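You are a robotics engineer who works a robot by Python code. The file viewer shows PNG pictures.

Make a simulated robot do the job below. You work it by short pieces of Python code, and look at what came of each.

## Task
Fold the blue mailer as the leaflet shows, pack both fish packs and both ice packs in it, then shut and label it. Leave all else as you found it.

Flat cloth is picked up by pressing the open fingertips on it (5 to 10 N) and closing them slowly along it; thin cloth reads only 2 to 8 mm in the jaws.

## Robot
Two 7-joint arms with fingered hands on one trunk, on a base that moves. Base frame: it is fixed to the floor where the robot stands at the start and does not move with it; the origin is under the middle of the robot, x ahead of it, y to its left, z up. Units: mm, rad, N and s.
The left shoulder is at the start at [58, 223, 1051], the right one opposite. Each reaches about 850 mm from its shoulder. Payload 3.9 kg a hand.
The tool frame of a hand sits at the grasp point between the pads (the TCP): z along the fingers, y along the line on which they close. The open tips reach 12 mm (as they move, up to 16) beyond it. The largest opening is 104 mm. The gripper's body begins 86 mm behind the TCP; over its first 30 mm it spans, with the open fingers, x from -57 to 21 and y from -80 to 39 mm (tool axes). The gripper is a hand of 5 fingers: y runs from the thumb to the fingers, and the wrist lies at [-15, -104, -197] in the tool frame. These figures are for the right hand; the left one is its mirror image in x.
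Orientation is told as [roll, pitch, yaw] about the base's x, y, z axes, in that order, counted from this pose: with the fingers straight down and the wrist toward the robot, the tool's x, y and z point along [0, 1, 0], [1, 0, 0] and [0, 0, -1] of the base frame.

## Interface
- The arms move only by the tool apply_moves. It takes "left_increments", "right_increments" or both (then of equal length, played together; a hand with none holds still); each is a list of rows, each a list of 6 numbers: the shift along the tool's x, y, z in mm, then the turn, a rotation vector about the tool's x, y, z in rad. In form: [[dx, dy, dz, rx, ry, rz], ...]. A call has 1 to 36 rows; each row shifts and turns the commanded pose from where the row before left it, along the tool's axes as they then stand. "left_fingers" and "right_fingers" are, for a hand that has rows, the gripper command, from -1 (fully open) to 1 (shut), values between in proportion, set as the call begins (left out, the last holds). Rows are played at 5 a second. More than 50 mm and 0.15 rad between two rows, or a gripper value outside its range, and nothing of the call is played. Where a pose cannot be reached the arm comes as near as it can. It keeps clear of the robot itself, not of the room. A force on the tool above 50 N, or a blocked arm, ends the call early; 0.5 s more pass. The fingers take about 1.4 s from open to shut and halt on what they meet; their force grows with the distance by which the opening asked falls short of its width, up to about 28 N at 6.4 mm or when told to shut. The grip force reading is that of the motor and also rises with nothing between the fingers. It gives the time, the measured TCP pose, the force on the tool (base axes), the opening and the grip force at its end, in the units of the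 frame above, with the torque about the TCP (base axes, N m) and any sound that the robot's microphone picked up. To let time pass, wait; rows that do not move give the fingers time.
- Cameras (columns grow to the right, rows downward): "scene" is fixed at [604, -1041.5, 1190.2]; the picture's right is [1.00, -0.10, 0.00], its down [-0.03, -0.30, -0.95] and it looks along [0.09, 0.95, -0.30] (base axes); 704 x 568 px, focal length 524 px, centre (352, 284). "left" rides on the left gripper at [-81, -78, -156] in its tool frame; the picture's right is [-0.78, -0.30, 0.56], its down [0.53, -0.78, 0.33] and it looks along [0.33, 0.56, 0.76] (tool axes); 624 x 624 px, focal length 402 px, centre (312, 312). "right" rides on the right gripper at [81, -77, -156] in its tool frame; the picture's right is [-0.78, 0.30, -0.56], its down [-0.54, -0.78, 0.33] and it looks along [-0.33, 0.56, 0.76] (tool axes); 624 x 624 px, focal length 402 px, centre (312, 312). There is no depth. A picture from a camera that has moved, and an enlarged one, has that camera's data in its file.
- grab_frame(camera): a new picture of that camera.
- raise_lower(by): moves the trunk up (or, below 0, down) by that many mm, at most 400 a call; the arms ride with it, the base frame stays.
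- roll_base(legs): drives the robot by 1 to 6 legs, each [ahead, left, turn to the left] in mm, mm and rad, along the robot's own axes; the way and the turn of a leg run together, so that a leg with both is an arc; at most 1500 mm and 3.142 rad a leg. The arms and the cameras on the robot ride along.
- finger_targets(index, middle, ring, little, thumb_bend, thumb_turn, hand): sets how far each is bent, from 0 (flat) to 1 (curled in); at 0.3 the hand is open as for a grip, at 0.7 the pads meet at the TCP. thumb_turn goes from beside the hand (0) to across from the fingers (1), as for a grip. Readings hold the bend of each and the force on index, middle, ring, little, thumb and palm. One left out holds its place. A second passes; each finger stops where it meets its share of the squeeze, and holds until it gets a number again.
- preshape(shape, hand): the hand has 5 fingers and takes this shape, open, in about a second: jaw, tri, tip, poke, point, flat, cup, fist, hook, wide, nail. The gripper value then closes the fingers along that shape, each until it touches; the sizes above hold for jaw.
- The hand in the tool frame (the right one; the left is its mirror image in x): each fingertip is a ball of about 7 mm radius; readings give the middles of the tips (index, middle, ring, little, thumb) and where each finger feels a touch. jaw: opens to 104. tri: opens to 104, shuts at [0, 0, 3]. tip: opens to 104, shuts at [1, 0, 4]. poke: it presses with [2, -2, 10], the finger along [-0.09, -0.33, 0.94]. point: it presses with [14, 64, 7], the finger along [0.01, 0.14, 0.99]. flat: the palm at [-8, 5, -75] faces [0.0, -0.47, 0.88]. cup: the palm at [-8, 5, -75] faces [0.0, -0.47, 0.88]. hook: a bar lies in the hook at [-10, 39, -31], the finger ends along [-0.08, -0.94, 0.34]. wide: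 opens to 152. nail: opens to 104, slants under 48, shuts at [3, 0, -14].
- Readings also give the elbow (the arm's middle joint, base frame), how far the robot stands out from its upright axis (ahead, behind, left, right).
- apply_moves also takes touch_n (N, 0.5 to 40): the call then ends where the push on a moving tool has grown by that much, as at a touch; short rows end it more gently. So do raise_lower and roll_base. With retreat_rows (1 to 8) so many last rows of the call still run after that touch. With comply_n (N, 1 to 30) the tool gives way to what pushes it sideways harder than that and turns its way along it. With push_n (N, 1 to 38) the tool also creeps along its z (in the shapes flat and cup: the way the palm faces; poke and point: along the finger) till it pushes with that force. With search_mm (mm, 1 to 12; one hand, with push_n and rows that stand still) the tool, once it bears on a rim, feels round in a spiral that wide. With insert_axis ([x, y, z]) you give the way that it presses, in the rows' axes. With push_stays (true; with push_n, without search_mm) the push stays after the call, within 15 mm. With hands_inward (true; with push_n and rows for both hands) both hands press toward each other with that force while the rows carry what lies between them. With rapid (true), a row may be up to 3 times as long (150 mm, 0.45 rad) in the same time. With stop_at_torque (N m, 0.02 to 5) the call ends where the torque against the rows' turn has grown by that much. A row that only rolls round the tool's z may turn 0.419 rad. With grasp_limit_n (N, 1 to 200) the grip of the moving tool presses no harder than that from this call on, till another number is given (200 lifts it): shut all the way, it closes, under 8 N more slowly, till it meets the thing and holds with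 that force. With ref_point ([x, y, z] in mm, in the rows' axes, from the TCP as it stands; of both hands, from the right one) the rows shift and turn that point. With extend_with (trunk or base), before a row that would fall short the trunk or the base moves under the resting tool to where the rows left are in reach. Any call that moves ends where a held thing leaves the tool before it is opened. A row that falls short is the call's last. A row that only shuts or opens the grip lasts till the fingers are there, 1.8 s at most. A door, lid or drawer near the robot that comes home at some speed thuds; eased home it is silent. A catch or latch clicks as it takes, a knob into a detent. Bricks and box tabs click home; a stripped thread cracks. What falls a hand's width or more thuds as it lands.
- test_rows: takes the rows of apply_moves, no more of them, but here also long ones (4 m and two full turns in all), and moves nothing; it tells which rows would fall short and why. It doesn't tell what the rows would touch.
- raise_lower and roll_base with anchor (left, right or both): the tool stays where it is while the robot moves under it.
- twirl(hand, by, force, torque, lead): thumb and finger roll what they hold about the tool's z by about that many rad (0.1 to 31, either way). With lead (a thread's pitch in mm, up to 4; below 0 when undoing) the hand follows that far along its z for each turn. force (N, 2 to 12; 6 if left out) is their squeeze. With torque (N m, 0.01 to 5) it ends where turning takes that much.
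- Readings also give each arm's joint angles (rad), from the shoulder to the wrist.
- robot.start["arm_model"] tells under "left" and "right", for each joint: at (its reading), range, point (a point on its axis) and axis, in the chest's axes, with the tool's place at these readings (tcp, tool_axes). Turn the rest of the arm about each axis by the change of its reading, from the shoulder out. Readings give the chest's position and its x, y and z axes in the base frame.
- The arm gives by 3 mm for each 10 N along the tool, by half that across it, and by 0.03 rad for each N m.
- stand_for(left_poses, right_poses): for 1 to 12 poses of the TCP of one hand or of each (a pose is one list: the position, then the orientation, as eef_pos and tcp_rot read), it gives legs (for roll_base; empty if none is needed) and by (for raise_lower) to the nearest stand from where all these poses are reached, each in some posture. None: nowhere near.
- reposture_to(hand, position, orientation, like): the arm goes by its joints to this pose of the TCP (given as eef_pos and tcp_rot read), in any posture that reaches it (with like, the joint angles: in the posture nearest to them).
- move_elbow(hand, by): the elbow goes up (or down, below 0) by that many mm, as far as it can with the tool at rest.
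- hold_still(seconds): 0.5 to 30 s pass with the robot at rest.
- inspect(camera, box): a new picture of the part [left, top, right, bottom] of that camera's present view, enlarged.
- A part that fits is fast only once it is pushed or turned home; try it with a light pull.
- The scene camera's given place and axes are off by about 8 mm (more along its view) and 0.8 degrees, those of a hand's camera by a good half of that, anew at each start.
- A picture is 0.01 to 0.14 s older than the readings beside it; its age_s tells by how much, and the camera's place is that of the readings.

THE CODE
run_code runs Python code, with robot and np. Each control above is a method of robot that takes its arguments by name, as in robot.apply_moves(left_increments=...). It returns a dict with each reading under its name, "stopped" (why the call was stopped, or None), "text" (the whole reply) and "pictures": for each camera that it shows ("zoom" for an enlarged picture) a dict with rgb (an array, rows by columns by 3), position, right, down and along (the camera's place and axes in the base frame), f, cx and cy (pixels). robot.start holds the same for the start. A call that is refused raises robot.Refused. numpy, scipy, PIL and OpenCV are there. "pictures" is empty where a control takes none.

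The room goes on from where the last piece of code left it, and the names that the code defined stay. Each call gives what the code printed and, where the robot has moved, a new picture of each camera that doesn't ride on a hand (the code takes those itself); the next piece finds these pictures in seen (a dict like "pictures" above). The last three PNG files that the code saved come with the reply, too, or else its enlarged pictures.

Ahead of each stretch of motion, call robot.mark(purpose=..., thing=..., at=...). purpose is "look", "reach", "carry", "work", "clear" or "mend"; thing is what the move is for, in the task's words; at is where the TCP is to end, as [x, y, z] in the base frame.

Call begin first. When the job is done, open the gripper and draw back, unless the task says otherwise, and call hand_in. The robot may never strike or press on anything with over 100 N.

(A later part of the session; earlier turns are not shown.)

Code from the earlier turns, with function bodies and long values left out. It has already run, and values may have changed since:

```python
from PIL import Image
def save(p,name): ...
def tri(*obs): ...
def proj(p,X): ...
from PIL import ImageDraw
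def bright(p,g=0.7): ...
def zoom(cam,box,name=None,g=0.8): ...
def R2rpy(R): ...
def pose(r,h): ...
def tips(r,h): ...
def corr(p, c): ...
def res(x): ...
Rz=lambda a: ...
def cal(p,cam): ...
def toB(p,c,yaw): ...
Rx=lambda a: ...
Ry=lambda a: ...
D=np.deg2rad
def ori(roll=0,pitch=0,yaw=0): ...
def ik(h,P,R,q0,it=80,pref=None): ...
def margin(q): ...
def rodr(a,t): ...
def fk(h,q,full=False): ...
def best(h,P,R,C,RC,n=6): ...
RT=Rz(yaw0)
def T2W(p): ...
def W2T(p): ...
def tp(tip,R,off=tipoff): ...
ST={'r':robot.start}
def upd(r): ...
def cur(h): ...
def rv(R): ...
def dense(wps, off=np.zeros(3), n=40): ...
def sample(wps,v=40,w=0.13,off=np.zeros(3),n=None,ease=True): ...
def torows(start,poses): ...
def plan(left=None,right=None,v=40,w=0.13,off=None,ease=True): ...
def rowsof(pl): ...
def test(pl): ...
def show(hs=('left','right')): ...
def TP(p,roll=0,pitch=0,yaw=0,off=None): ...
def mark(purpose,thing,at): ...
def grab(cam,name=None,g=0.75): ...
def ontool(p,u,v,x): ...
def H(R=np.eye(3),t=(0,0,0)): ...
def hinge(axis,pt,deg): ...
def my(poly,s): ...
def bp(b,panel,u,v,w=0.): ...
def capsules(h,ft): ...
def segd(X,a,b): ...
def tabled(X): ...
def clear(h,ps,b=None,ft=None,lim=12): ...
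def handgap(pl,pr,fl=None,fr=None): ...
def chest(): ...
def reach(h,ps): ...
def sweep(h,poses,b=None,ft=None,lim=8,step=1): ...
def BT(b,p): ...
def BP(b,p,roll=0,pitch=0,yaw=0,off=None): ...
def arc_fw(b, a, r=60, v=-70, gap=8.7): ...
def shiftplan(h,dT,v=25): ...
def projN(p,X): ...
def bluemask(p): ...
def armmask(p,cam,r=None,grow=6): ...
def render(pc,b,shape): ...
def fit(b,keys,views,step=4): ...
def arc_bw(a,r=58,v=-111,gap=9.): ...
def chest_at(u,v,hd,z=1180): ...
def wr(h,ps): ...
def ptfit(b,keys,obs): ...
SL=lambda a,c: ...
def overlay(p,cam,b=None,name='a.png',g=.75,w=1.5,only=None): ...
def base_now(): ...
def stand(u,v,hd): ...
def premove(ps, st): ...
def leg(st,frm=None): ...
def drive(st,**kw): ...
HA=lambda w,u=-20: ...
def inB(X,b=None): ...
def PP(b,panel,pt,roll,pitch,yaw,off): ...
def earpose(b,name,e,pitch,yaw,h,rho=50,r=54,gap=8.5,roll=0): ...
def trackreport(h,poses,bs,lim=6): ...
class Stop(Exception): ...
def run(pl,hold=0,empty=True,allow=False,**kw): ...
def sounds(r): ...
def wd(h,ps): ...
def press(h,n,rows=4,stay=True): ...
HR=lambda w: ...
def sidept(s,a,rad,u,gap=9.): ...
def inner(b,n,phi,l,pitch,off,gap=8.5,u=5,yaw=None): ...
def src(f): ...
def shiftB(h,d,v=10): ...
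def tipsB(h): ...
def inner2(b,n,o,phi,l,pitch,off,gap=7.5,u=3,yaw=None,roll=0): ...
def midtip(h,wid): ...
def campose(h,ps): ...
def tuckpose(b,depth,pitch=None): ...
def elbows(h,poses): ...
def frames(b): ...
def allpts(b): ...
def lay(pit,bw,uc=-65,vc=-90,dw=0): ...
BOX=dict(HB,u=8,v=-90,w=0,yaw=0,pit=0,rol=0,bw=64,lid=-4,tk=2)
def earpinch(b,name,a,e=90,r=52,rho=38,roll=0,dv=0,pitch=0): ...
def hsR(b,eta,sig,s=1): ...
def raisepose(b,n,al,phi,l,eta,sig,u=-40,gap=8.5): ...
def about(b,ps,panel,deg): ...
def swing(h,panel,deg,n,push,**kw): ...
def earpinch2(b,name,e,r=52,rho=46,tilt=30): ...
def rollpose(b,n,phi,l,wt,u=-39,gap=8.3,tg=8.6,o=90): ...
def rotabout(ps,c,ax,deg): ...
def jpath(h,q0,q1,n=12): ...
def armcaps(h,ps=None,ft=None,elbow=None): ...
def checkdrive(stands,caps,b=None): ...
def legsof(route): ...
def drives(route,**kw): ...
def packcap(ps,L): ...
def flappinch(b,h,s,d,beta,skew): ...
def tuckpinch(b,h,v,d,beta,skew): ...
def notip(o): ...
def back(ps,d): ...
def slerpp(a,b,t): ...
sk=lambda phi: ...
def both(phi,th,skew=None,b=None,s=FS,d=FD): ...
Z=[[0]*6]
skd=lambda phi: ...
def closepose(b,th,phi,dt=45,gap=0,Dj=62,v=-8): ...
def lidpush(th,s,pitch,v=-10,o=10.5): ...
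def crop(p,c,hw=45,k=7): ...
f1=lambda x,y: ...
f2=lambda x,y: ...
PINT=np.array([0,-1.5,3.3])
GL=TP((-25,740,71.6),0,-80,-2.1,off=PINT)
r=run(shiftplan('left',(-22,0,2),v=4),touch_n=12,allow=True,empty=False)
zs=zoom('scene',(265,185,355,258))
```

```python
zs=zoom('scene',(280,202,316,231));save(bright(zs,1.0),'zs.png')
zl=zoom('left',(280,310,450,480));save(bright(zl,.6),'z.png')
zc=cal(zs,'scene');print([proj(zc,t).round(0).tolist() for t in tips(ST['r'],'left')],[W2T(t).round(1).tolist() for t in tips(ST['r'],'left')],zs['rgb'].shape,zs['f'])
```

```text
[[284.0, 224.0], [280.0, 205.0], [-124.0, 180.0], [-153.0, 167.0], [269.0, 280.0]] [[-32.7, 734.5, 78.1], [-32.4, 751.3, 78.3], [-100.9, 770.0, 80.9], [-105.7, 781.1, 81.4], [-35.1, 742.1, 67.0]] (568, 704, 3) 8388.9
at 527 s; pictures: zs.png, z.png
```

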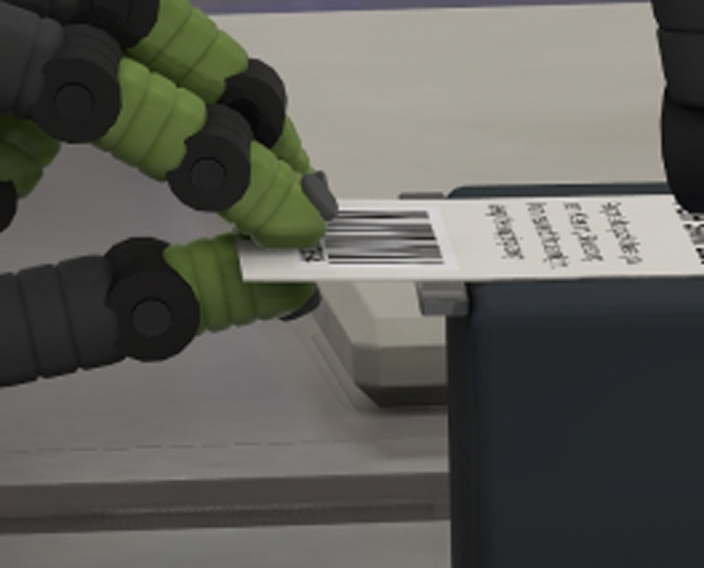

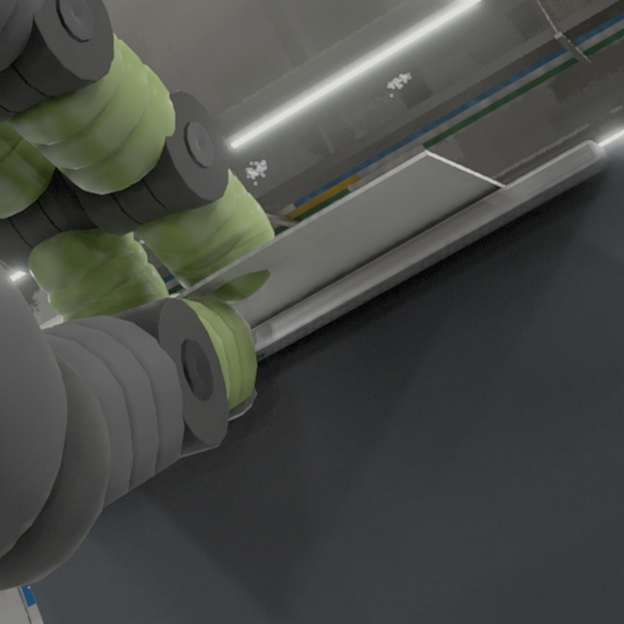

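```python
P,R=cur('left');p0=W2T(P+R@PINT);print(p0)
pe=lambda du,dw,pit: TP((p0[0]+du,741.5,p0[2]+dw),0,pit,-1.5,off=PINT)
mark('work','label',pe(17,68,-67)[0])
r=run(dict(left=[pe(0.3,3,-79),pe(1,7,-77.5),pe(2.5,11,-75.5),pe(4,15,-74),pe(5.5,19,-72.5),pe(7,23,-71.5)]),touch_n=8,allow=True,empty=False,left_fingers=1.0,grasp_limit_n=16)
show(('left',));print(r['left_fingertips'],r['left_touch'],r['left_wrist_torque'])
pl_=grab('left','l.png');zs=zoom('scene',(265,180,355,253));save(bright(zs,1.0),'zs.png')
```

```text
[-34.163704   742.21189911  72.44012145]
left T [-27.4 739.9  98. ] rpy [  0.5 -71.8  -1.8] F [-0.4  2.3 -0.2] w 0.2 ff [7.0, 8.2, 0.0, 0.1, 15.2, 0.0] q [ 0.54  1.21 -0.98  1.81 -1.31 -0.88  2.44]
t 529.4 stopped: None
[[-8.4, 3.3, 4.5], [7.9, 2.4, 4.0], [25.4, -4.8, -66.1], [37.3, -5.1, -69.8], [1.0, -7.2, 2.3]] [[-8.2, -0.9, 4.6], [8.3, -2.2, 2.9], None, None, [0.5, -1.3, 2.7]] [0.02, 0.01, 0.02]
at 529 s; pictures: scene, l.png, zs.png
```

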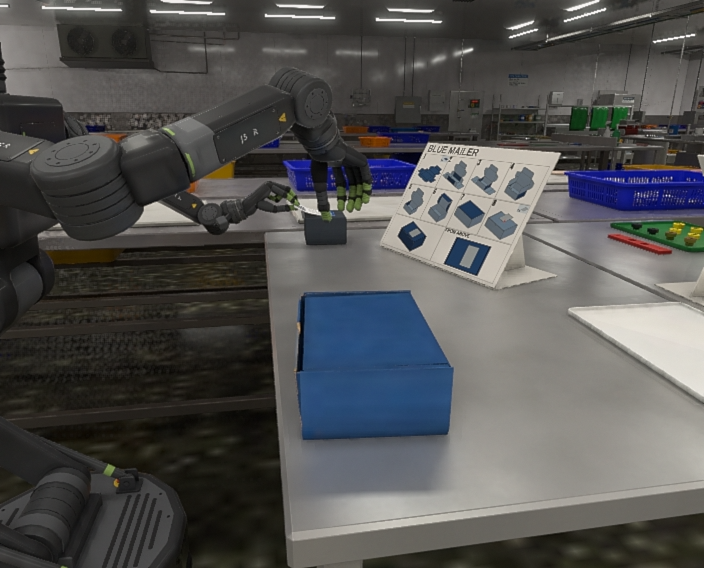

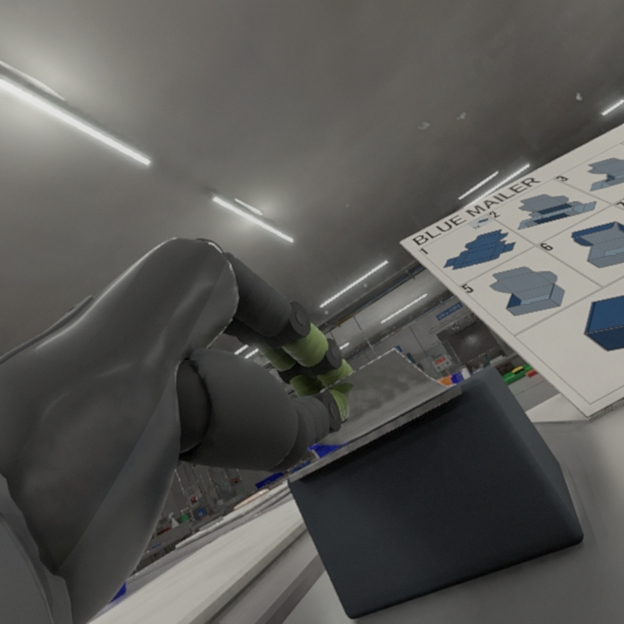

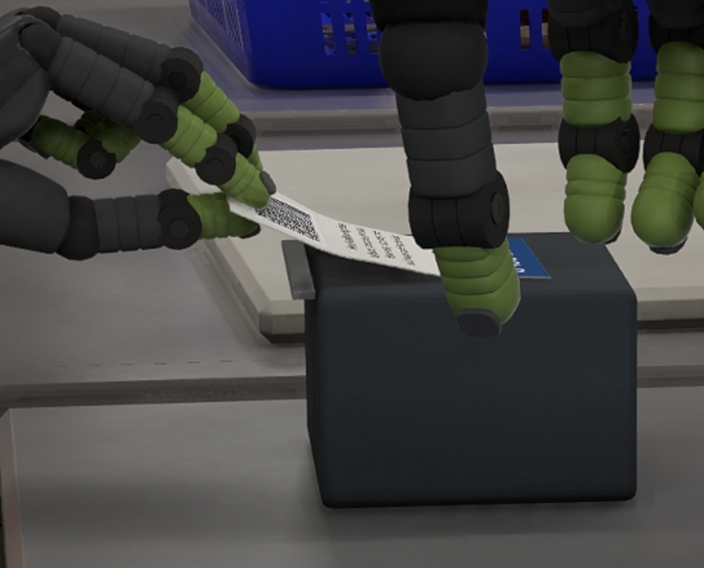

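```python
r=run(dict(left=[pe(8,29,-72),pe(9,36,-73),pe(10,44,-74),pe(10.5,53,-75),pe(11,62,-76),pe(11,72,-77)]),touch_n=7,allow=True,empty=False)
show(('left',));print(r['left_fingertips'],r['left_touch'],r['left_wrist_torque'])
pl_=grab('left','l.png');zs=zoom('scene',(265,170,365,251));save(bright(zs,1.0),'zs.png')
```

```text
left T [-26.8 739.4 145. ] rpy [  0.3 -76.7  -1.6] F [ 0.4  0.3 -0.5] w 0.2 ff [7.0, 8.1, 0.0, 0.1, 14.9, 0.1] q [ 0.56  1.24 -0.93  1.85 -1.32 -0.89  2.44]
t 531.9 stopped: None
[[-8.4, 3.3, 4.5], [7.9, 2.4, 4.0], [25.4, -4.8, -66.1], [37.3, -5.1, -69.8], [0.2, -6.9, 2.9]] [[-8.1, -2.2, 3.4], [7.9, -1.7, 2.8], None, None, [1.2, -1.8, 3.5]] [0.01, 0.05, -0.01]
at 532 s; pictures: scene, l.png, zs.png
```

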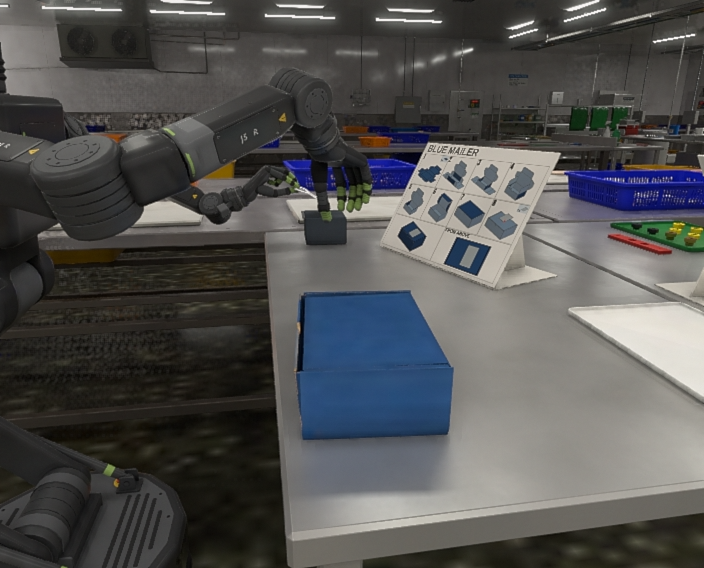

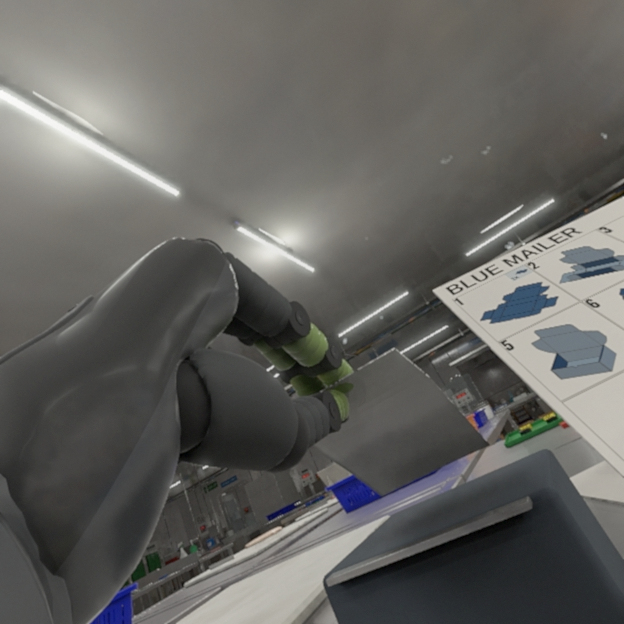

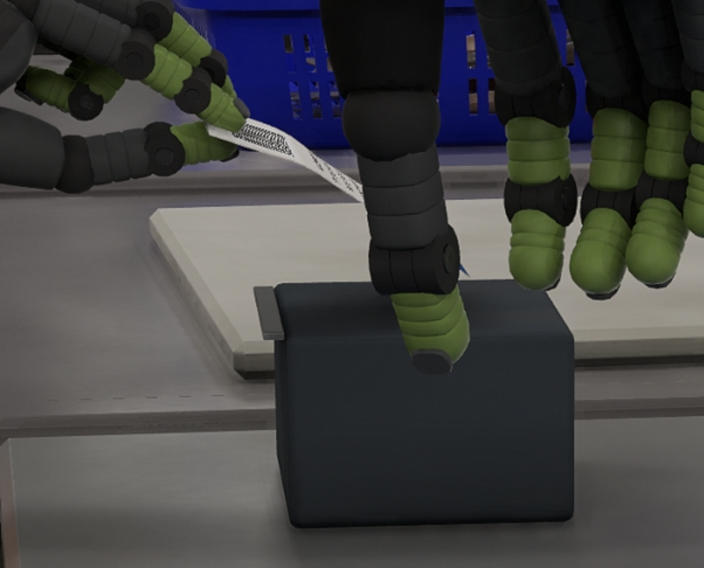

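```python
C1=TP((-48,440,188),0,-77,-3,off=PINT)
pl=plan(left=[TP((-36,720,178),0,-77,-2,off=PINT),TP((-46,600,188),0,-77,-2.5,off=PINT),C1],v=26);test(pl)
print(min(handgap(a,cur('right')) for a in pl['left']),elbows('left',pl['left'])[-1])
mark('carry','label',T2W([-40,-77,140]))
r=run(pl,empty=False);show(('left',))
pl_=grab('left','l.png')
st=(-597,-100,0);P,R=cur('left')
checkdrive([st],armcaps('left')+armcaps('right')+[('label',P,P+RT@np.array([85,0,-58]),4)])
assert r['left_finger forces'][4]>10
r=drive(st);show()
pl_=grab('left','l.png');pr_=grab('right','r.png');zs=zoom('scene',(240,190,470,376));save(bright(zs,1.0),'zs.png')
```

```text
TEST 14 every row is in reach
left fingertips at the last pose, as now bent (base frame): [[590.0, 94.0, 1047.0], [590.0, 110.0, 1047.0], [520.0, 126.0, 1055.0], [516.0, 138.0, 1055.0], [587.0, 102.0, 1037.0]]
(193.1, 'index3', 'index1') ([-425.0, 689.0, 2.0], 0, [0.48, 0.32, -0.76, 2.05, -1.12, -0.84, 1.26])
left T [-51.6 441.4 191.8] rpy [ -0.1 -76.9  -3.3] F [ 0.2  1.  -0.2] w 0.2 ff [6.9, 8.2, 0.1, 0.0, 14.5, 0.0] q [ 0.76  0.54 -1.11  2.07 -1.03 -1.14  1.47]
t 535.9 stopped: None
{'box': (50, 'label', 0, 16), 'leg': (571, 0, 19)}
base T [-596.4 -104.8] -0.5
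left T [-53.3 -32.8 191.6] rpy [  0.2 -76.9  -3.2] F [-0.6 -0.3 -0.1] w 0.2 ff [7.0, 8.3, 0.1, 0.0, 15.3, 0.1] q [ 0.76  0.54 -1.11  2.07 -1.03 -1.14  1.47]
right T [  11.8 -272.9  174.8] rpy [-0.1 -8.1 54.3] F [-1.1  0.5  0. ] w 46.6 ff [0.1, 0.0, 0.1, 0.0, 0.0, 0.1] q [ 1.47  0.67 -1.04  1.32  1.61 -1.21 -0.39]
t 538.7 stopped: None
at 539 s; pictures: scene, l.png, r.png, zs.png
```

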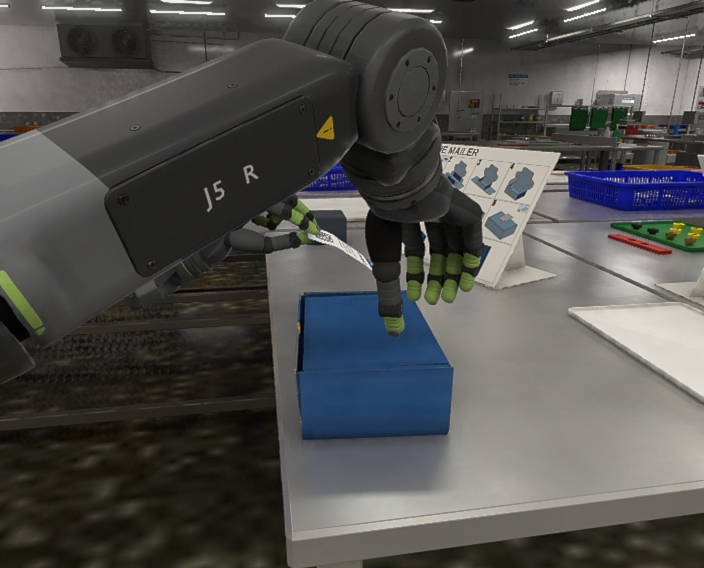

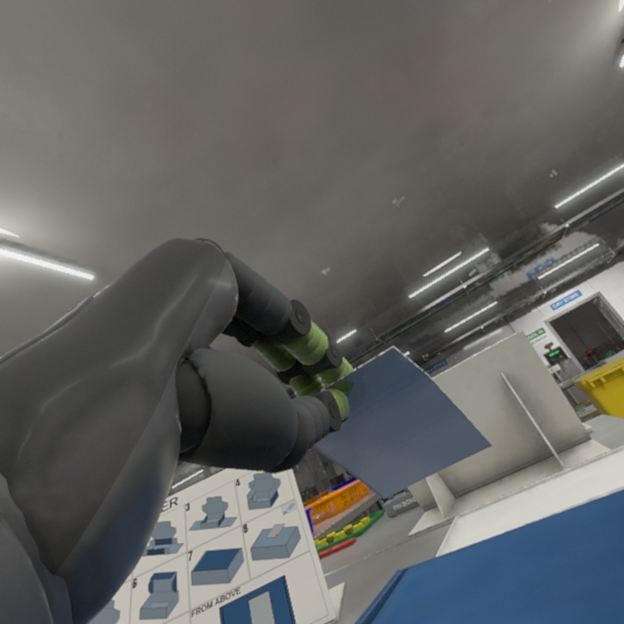

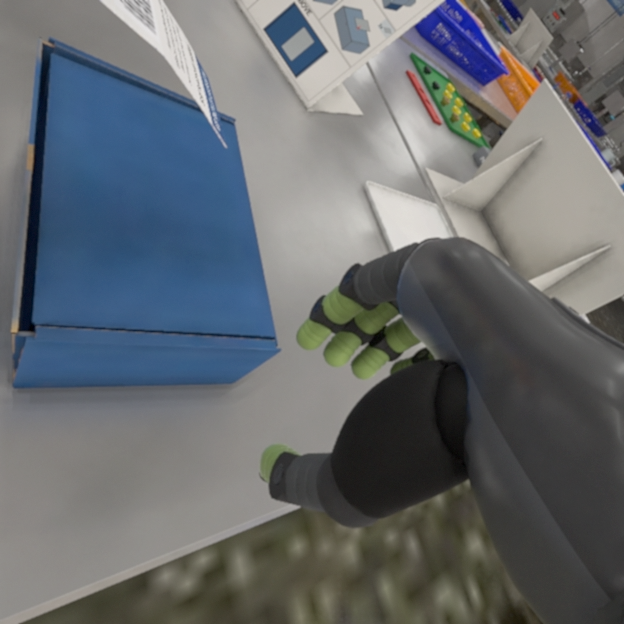

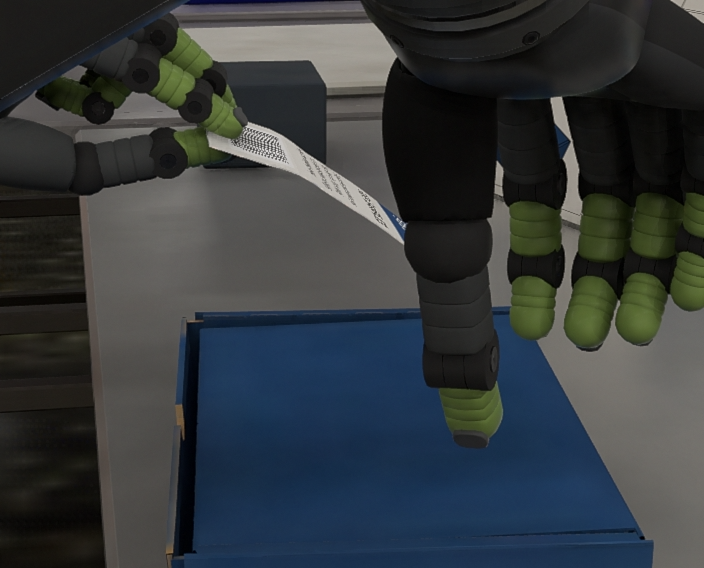

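```python
zl=zoom('left',(300,320,510,530));save(bright(zl,.8),'zl.png')
zr=zoom('right',(90,0,260,170));save(bright(zr,.9),'zr.png')
zr2=zoom('right',(0,20,380,400));overlay(zr2,'right',BOX,'zr2.png',only=['lid','fw','sL','sR','oR'])
```

```text
at 539 s; pictures: zl.png, zr.png, zr2.png
```

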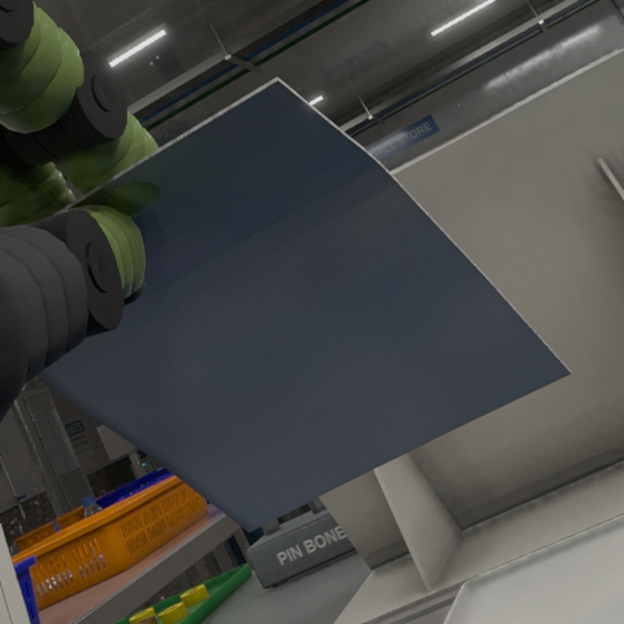

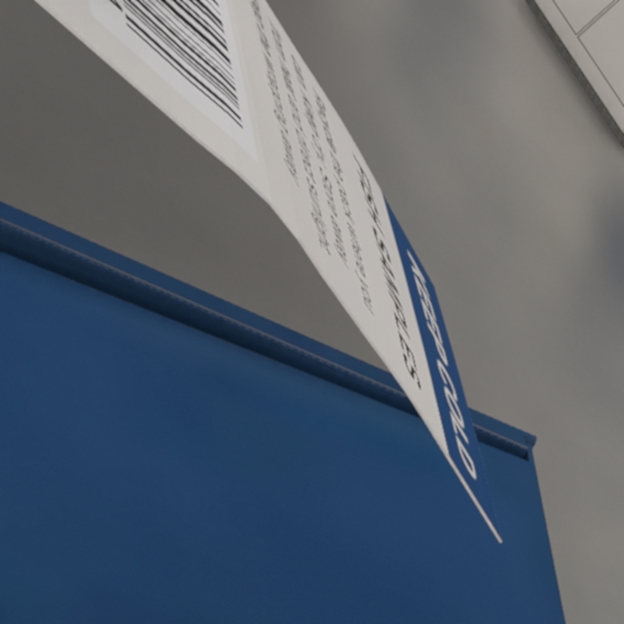

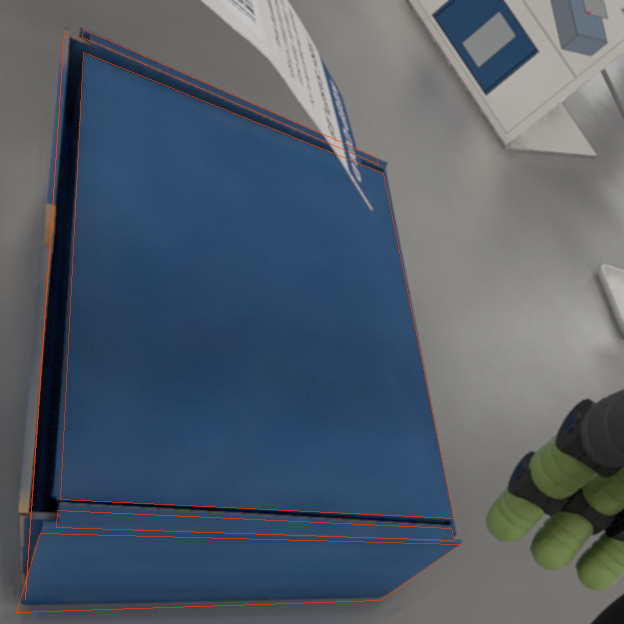

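```python
zlc,zrc,zsc=cal(zl,'left'),cal(zr,'right'),cal(zs,'scene');P,R=cur('left');pin=P+R@PINT
LP={}
for nm,o in dict(freeR=[(zlc,277,77),(zsc,209,146)],kinkR=[(zlc,391,173),(zrc,272,204),(zsc,289,173)],farR=[(zlc,571,373),(zrc,501,543)],farL=[(zlc,248,534),(zrc,436,286)]).items():
    X,e=tri(*o);LP[nm]=X;print(nm,inB(X),(inB(X)-inB(pin)).round(1),e)
print('pin',inB(pin),np.linalg.norm(LP['farR']-LP['farL']),np.linalg.norm(LP['freeR']-LP['kinkR']),np.linalg.norm(LP['farR']-LP['kinkR']))
obs=[(zr2,'right','lid',(317,116,-1.5),(83,53)),(zr2,'right','lid',(317,-116,-1.5),(55,497)),(zr2,'right','lid',(161,116,-1.5),(384,171)),(zr2,'right','lid',(161,-116,-1.5),(454,520)),(zr2,'right','oR',(81,-127.5,-1.5),(385,597)),(zr2,'right','oR',(-81,-127.5,-1.5),(22,609)),
 (zs,'scene','lid',(317,116,-1.5),(200,327)),(zs,'scene','lid',(317,-116,-1.5),(194,548)),(zs,'scene','lid',(161,-116,-1.5),(638,530))]
B2=ptfit(BOX,['u','v','yaw','lid'],obs)
```

```text
freeR [-67.9   5.5 191.7] [ -5.8 -37.7   2.3] [0.3, 0.3]
kinkR [-34.4   6.4 178.6] [ 27.7 -36.8 -10.8] [2.7, 1.7, 2.4]
farR [ 28.6   8.9 134.2] [ 90.7 -34.3 -55.2] [0.1, 0.1]
farL [ 25.3  85.6 132.4] [ 87.4  42.4 -57. ] [0.8, 0.8]
pin [-62.1  43.2 189.4] 76.77590767942766 35.97916063501209 77.1840657130732
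ptfit {'u': 8.4, 'v': -79.7, 'yaw': -4.6, 'lid': 91.5} [ 2.  1.  7.  1.  0.  1.  1. -3. -4.  1. -4.  0. -3. -0.  1. -1. -3. -8.]
at 539 s; pictures: none, as the robot has not moved
```

```python
BOX.update(u=8.3,v=-80.2,yaw=-4.6,lid=91.5,tk=85)
P,R=cur('left');LT={k:R.T@(X-P) for k,X in LP.items()};LT['farC']=(LT['farR']+LT['farL'])/2
LT['kinkC']=LT['kinkR']+(LT['farL']-LT['farR'])/2
LY=-0.8
H1=BP(BOX,(58,0,88),0,-77,LY,off=LT['farC'])
for k in LT: print(k,inB(H1[0]+H1[1]@LT[k]))
print('pin',inB(H1[0]+H1[1]@PINT))
FSH={'right':[[6,7,4],[-11,7,4],[-27,8,0],[-42,10,-12],[0,-8,3]]}
RH=BP(BOX,(48,4,140),3,0,0)
lp=sample([cur('left'),H1],v=14);rp=sample([cur('right'),(T2W(BT(BOX,(48,-95,172))),slerpp(cur('right'),RH,.55)[1]),RH],v=26)
N=len(rp);print(len(lp),N);lp=lp+[lp[-1]]*(N-len(lp));pa=dict(left=lp,right=rp)
def labelgap(l,r_,ft):
    X=np.array([l[0]+l[1]@(a+(b-a)*t+(LT['farL']-LT['farR'])*s) for a,b in ((LT['freeR'],LT['kinkR']),(LT['kinkR'],LT['farR'])) for t in np.linspace(0,1,6) for s in np.linspace(0,1,7)])
    return min((round(float(segd(X,r_[0]+r_[1]@a,r_[0]+r_[1]@b).min()-rr),1),n) for n,a,b,rr in capsules('right',ft))
print([handgap(a,b,None,FSH['right'])[0] for a,b in zip(lp,rp)],[labelgap(a,b,FSH['right'])[0] for a,b in zip(lp,rp)]);test(pa)
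for pit in (-77,-72,-67):
    F=BP(BOX,(-45,-0.7,100),0,pit,LY,off=PINT);print(pit,clear('left',F,lim=14),handgap(F,BP(BOX,(40,4,92),3,0,0),None,FSH['right']))
```

```text
freeR [-38.8 -37.6 146.3]
kinkR [ -5.2 -38.  133.2]
farR [ 58.  -38.4  88.9]
farL [58.  38.4 87.1]
farC [58. -0. 88.]
kinkC [ -5.2   0.3 132.3]
pin [-31.3  -0.2 143.9]
6 10
[197.6, 176.1, 153.9, 130.7, 107.3, 85.4, 66.4, 51.8, 44.5, 43.8] [169.2, 144.1, 119.0, 95.6, 75.3, 58.7, 42.9, 33.7, 26.0, 22.3]
TEST 10 every row is in reach
left fingertips at the last pose, as now bent (base frame): [[654.0, -421.0, 1002.0], [654.0, -405.0, 1001.0], [584.0, -387.0, 1010.0], [581.0, -375.0, 1010.0], [650.0, -413.0, 993.0]]
right fingertips at the last pose, as now bent (base frame): [[763.0, -402.0, 990.0], [763.0, -420.0, 989.0], [763.0, -435.0, 992.0], [765.0, -452.0, 1003.0], [701.0, -408.0, 990.0]]
-77 {'thumb2-lid': 2.7, 'thumb2-tk': 2.7, 'thumb2-fw': 2.9, 'thumb3-lid': 5.6, 'thumb1-fw': 7.6, 'thumb3-tk': 8.0} (48.1, 'middle3', 'thumb2')
-72 {'thumb2-lid': 5.5, 'thumb2-tk': 5.5, 'thumb2-fw': 5.6, 'thumb3-lid': 7.6, 'thumb3-tk': 9.5, 'thumb1-fw': 10.6} (46.6, 'middle2', 'thumb1')
-67 {'thumb2-lid': 7.6, 'thumb2-tk': 8.2, 'thumb2-fw': 8.4, 'thumb3-lid': 9.6, 'thumb3-tk': 11.1, 'thumb1-fw': 14.0} (44.7, 'middle2', 'thumb1')
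at 539 s; pictures: scene
```

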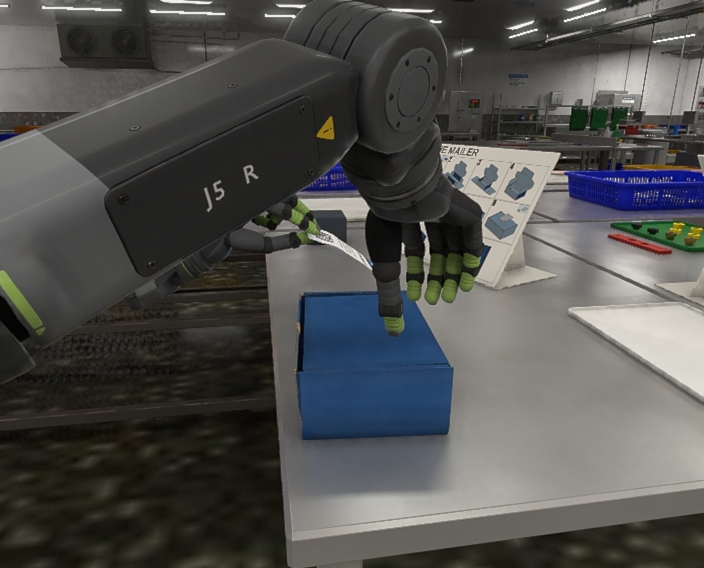

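```python
mark('carry','label',BP(BOX,(-45,-0.7,100),0,-72,LY,off=PINT)[0])
r=run(pa,empty=False,right_fingers=0.93);show();print(r['right_fingertips'])
pr_=grab('right');pl_=grab('left');zs=zoom('scene',(280,230,460,375))
def lab_overlay(p,cam,name,g=.85):
    pc=cal(p,cam);overlay(p,cam,BOX,name,g=g,only=['lid']);I=Image.open(name).convert('RGB');Dr=ImageDraw.Draw(I)
    q=[tuple(proj(pc,bp(BOX,'lid',161+s,v_,-1.5))) for s,v_ in ((22,-38),(22,38),(136,38),(136,-38))];Dr.line(q+q[:1],fill=(0,255,0));I.save(name)
lab_overlay(pr_,'right','b.png');lab_overlay(zs,'scene','zs.png');lab_overlay(pl_,'left','a.png')
P,R=cur('left');print([(k,proj(cal(pr_,'right'),P+R@LT[k]).round(0).tolist(),proj(cal(zs,'scene'),P+R@LT[k]).round(0).tolist()) for k in ('farR','farL')])
```

```text
left T [-24.5 -75.9 145.9] rpy [ -0.3 -76.9  -4.9] F [-0.  -0.5  0.5] w 0.2 ff [6.8, 8.4, 0.1, 0.1, 15.3, 0.0] q [ 0.76  0.41 -1.15  1.83 -1.16 -1.07  1.61]
right T [ 55.3 -77.7 139.8] rpy [ 2.9  0.  -4.7] F [-0.7  0.7 -0.3] w 2.6 ff [0.0, 0.0, 0.0, 0.0, 0.0, 0.0] q [ 1.61  0.05 -1.33  1.02  0.89 -1.38  1.05]
t 541.4 stopped: None
[[5.8, 9.0, 3.8], [-11.5, 8.0, 3.8], [-26.9, 9.8, -0.5], [-42.8, 10.8, -12.5], [-0.5, -8.4, 2.3]]
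[('farR', [327.0, 424.0], [527.0, 379.0]), ('farL', [215.0, 365.0], [482.0, 299.0])]
at 541 s; pictures: scene, b.png, zs.png, a.png
```

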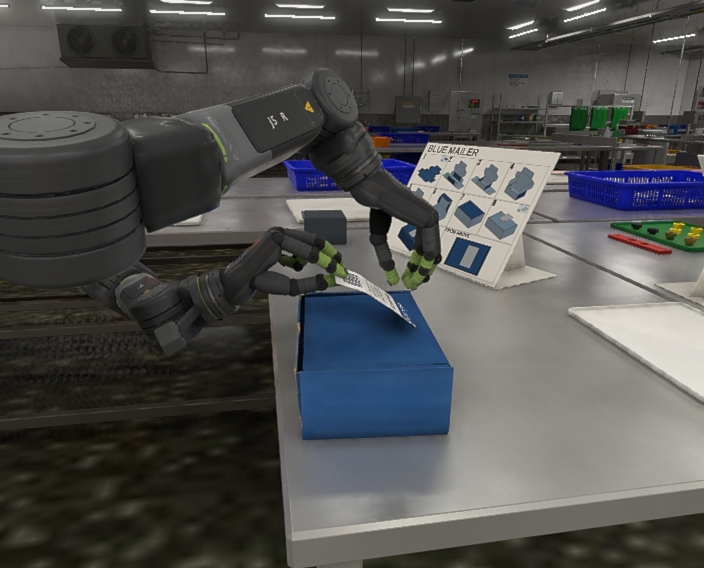

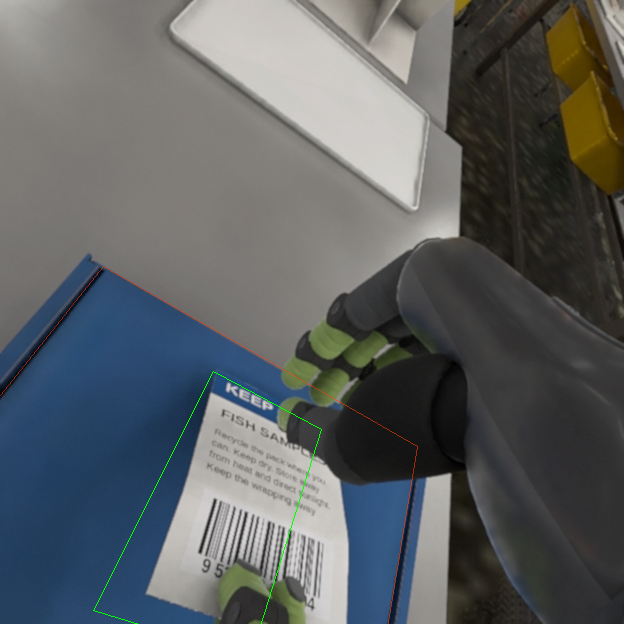

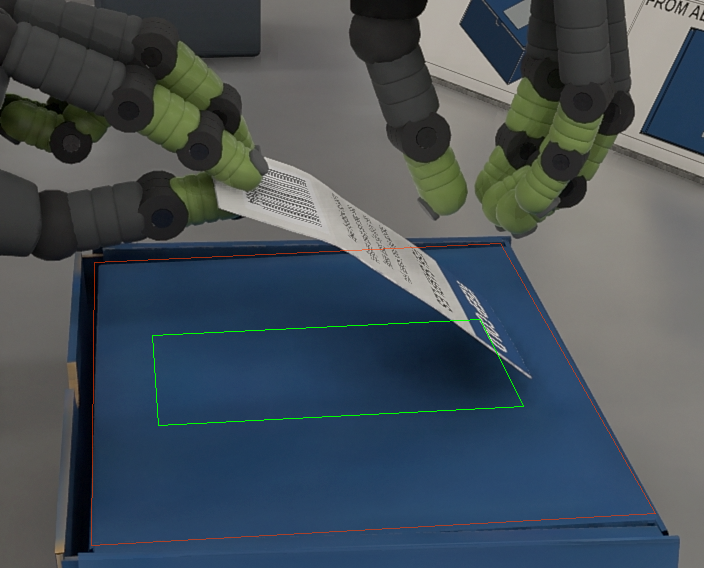

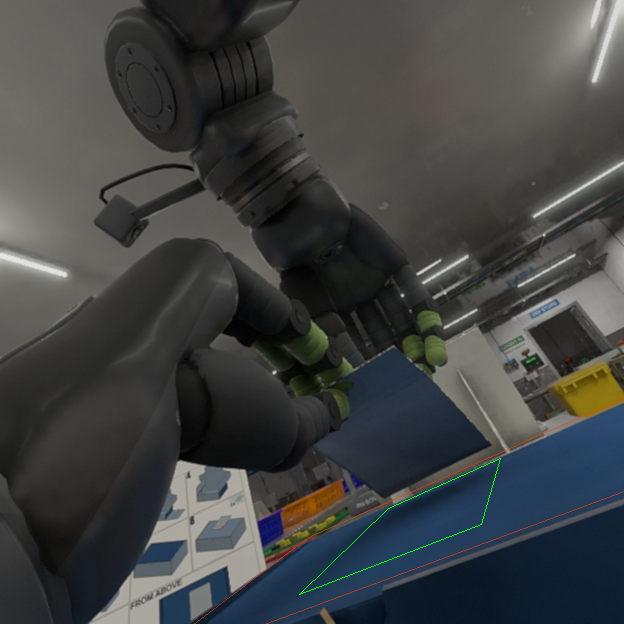

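```python
def lay(a,pit,rad): return BP(BOX,(57.5-rad*np.cos(D(a)),0.8,80.4+rad*np.sin(D(a))),0,pit,LY,off=PINT)
LS=[lay(34.5,-77,108.6),lay(32.1,-77,105.4),lay(28.5,-76.5,105.4),lay(24.5,-75.5,105.8),lay(20.5,-74,106),lay(16.5,-72.5,105.8),lay(13.5,-71,105.5),lay(11.8,-70,105.3)]
print([inB(p+R_@PINT).tolist() for p,R_ in LS]);sweep('left',LS,lim=10)
r=run(dict(left=LS),empty=False,allow=True,touch_n=5);show(('left',))
pr_=grab('right');zs=zoom('scene',(280,250,460,395));lab_overlay(pr_,'right','b.png');lab_overlay(zs,'scene','zs.png')
```

```text
[[-32.0, 0.8, 141.9], [-31.8, 0.8, 136.4], [-35.1, 0.8, 130.7], [-38.8, 0.8, 124.3], [-41.8, 0.8, 117.5], [-43.9, 0.8, 110.4], [-45.1, 0.8, 105.0], [-45.6, 0.8, 101.9]]
 clearance left {'thumb2-fw': (9.5, 7), 'thumb2-lid': (9.5, 7)}
left T [-42.4 -77.2 105.8] rpy [  0.5 -70.5  -6.1] F [-1.8  0.2  0.1] w 0.2 ff [6.9, 8.2, 0.0, 0.0, 15.2, 0.0] q [ 0.7   0.43 -1.18  1.88 -1.09 -1.09  1.56]
t 543.8 stopped: None
at 544 s; pictures: scene, b.png, zs.png
```

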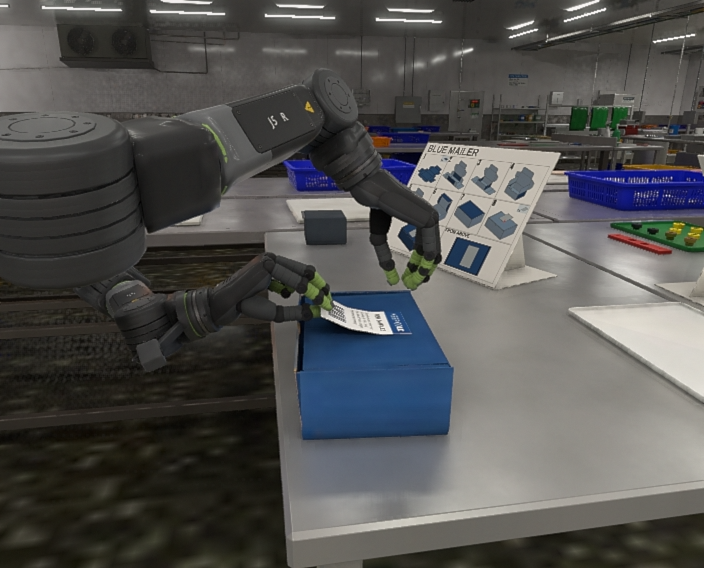

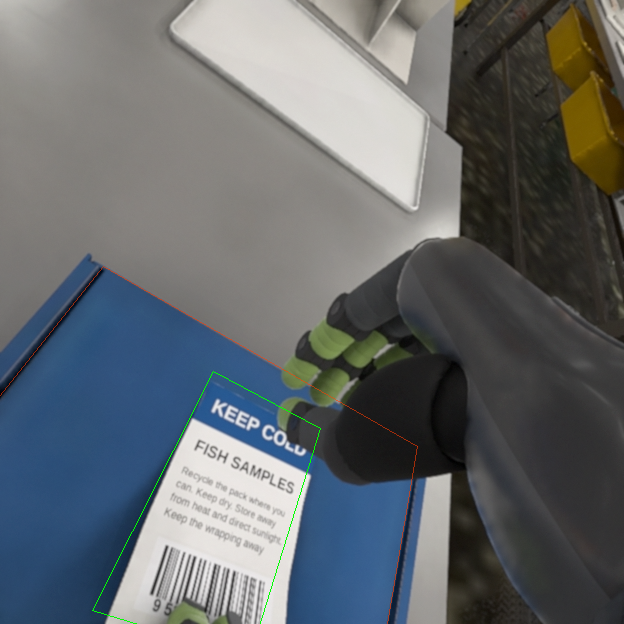

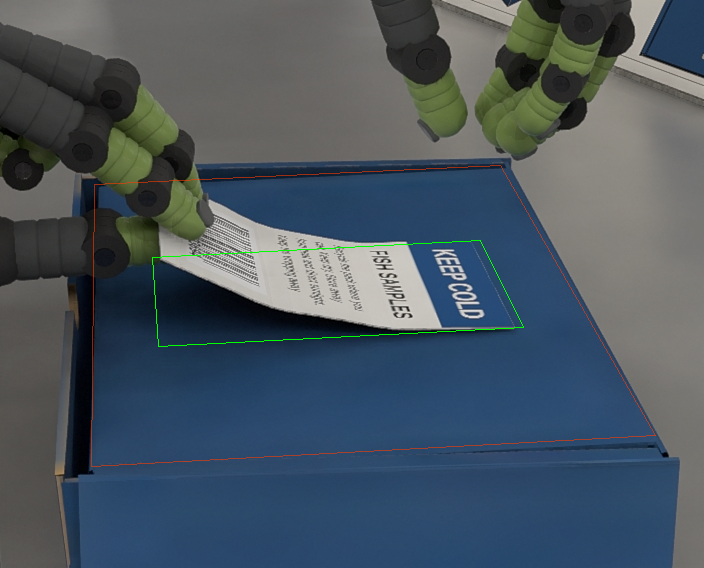

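```python
g=BP(BOX,(36,5,88),3,0,0)
mark('work','label',g[0])
r=run(plan(right=[BP(BOX,(36,5,101),3,0,0)],v=16),empty=False)
r=run(plan(right=[g],v=4,ease=False),touch_n=4,allow=True,empty=False)
r=press('right',7,rows=3,stay=True)
show();print(r['right_touch'],tipsB('right'))
pr_=grab('right');zs=zoom('scene',(280,250,460,395));lab_overlay(pr_,'right','b.png');lab_overlay(zs,'scene','zs.png')
```

```text
> stopped in row 4 (right hand): the force on the tool changed by as much as was asked; the commanded pose now lies on the row's line, as far along as the tool got
left T [-42.5 -77.3 105.7] rpy [  0.6 -70.5  -6.3] F [-0.2  0.2  0.7] w 0.2 ff [5.6, 8.5, 0.1, 0.0, 14.2, 0.0] q [ 0.7   0.43 -1.18  1.88 -1.09 -1.09  1.56]
right T [ 47.1 -78.3  91.7] rpy [ 2.9 -0.4 -4.5] F [0.7 0.9 6.5] w 2.8 ff [1.7, 4.3, 0.0, 0.0, 0.0, 0.0] q [ 1.54  0.09 -1.38  1.11  0.84 -1.34  1.13]
t 547.4 stopped: None
[[2.2, 9.8, 11.7], [-14.4, 4.9, 11.7], None, None, None] [[46.3, 11.4, 88.1], [46.3, -6.5, 86.9], [48.4, -21.9, 90.9], [49.3, -38.4, 102.1], [30.1, 4.6, 89.3]]
at 547 s; pictures: scene, b.png, zs.png
```

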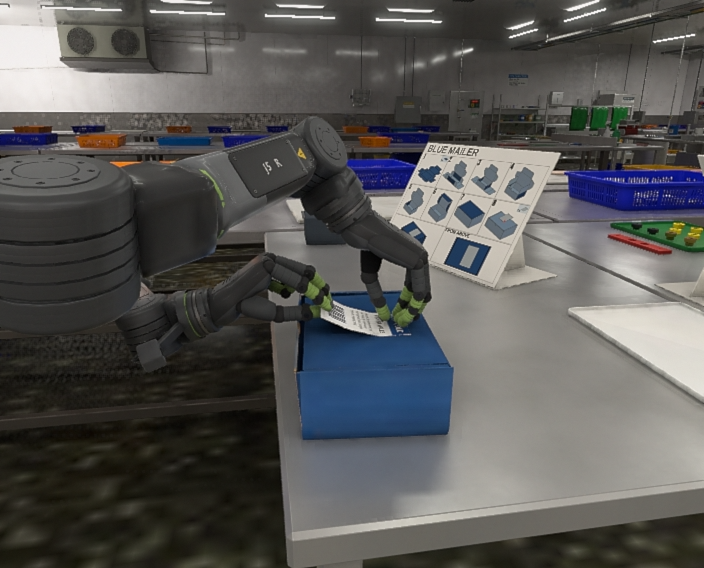

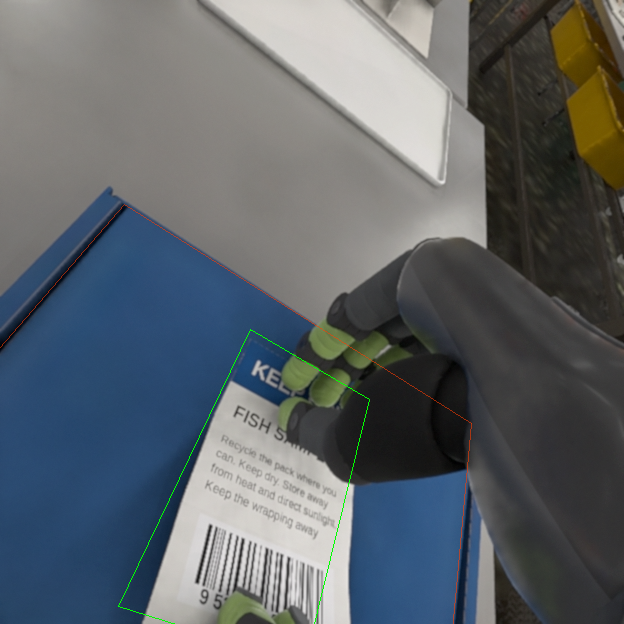

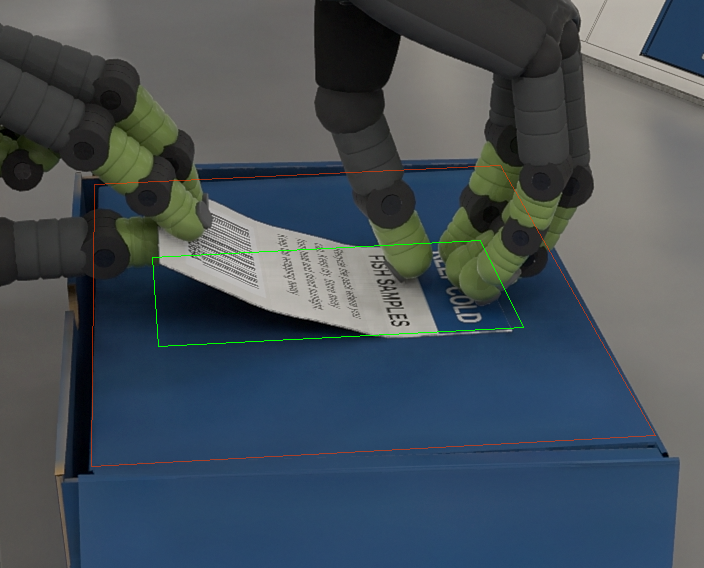

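```python
P,R=cur('left');ft=np.array(ST['r']['left_fingertips']);ftO=ft.copy();ftO[:2,1]=12;ftO[4,1]=-14
p0=inB(P+R@PINT);print(p0)
wl=lambda u,w_,pit=-70: BP(BOX,(u,0.8,w_),0,pit,LY,off=PINT)
way=sample([(P+[0,0,2],R),wl(-70,106),wl(-100,104),wl(-110,88),wl(-108,68),wl(-100,60)],v=14)
sweep('left',way,ft=ftO,lim=10);test(dict(left=way))
mark('clear','label',wl(-100,104)[0])
r=upd(robot.apply_moves(left_increments=torows(cur('left'),[(P+[0,0,2],R)])+Z,left_fingers=0.78));sounds(r);print(r['left_gripper_width'],r['left_fingertips'])
zs0=zoom('scene',(280,250,460,395));lab_overlay(zs0,'scene','zs0.png')
mark('reach','front wall of the blue mailer',wl(-91,60)[0])
r=run(dict(left=way))
r=run(plan(left=[wl(-90.5,60)],v=4,ease=False),touch_n=2.5,allow=True);show();print(r['left_touch'],tipsB('left'))
pr_=grab('right');zs=zoom('scene',(280,250,460,395));lab_overlay(pr_,'right','b.png');lab_overlay(zs,'scene','zs.png')
```

```text
[-48.2  -1.2 103.2]
 clearance left {'middle3-fw': (1.3, 8), 'index3-fw': (1.5, 8), 'thumb2-lid': (5.6, 0), 'thumb2-tk': (5.6, 0), 'thumb2-fw': (5.9, 0), 'thumb3-lid': (7.5, 0), 'thumb3-tk': (7.5, 0), 'thumb3-fw': (8.1, 1), 'middle3-tk': (10.0, 8)}
TEST 9 every row is in reach
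left fingertips at the last pose, as now bent (base frame): [[587.0, -421.0, 918.0], [587.0, -404.0, 917.0], [519.0, -386.0, 934.0], [515.0, -374.0, 935.0], [582.0, -412.0, 908.0]]
2.6 [[-8.9, 7.9, 4.4], [8.3, 7.0, 4.1], [24.8, -3.7, -64.9], [37.3, -5.1, -69.8], [0.4, -10.5, 2.6]]
  > stopped in row 2 (left hand): the force on the tool changed by as much as was asked; the commanded pose now lies on the row's line, as far along as the tool got
left T [-95.3 -70.7  63.3] rpy [  0.3 -70.   -5.7] F [-0.6 -0.7  0.7] w 11.8 ff [1.3, 0.0, 0.0, 0.1, 0.0, 0.0] q [ 0.58  0.47 -1.25  1.94 -1.23 -1.17  1.61]
right T [ 43.6 -78.3  92. ] rpy [ 2.9 -0.3 -4.5] F [-1.1  0.6  7. ] w 3.1 ff [0.0, 6.6, 0.0, 0.0, 0.0, 0.0] q [ 1.54  0.09 -1.39  1.11  0.84 -1.34  1.13]
t 551.8 stopped: stopped in row 2 (left hand): the force on the tool changed by as much as was asked; the commanded pose now lies on the row's line, as far along as the tool got
[[-12.1, 13.1, 12.0], None, None, None, None] [[-95.8, -8.1, 74.4], [-95.9, 9.5, 73.3], [-158.9, 26.6, 76.2], [-164.2, 38.1, 76.9], [-106.2, 1.8, 49.1]]
at 552 s; pictures: scene, zs0.png, b.png, zs.png
```

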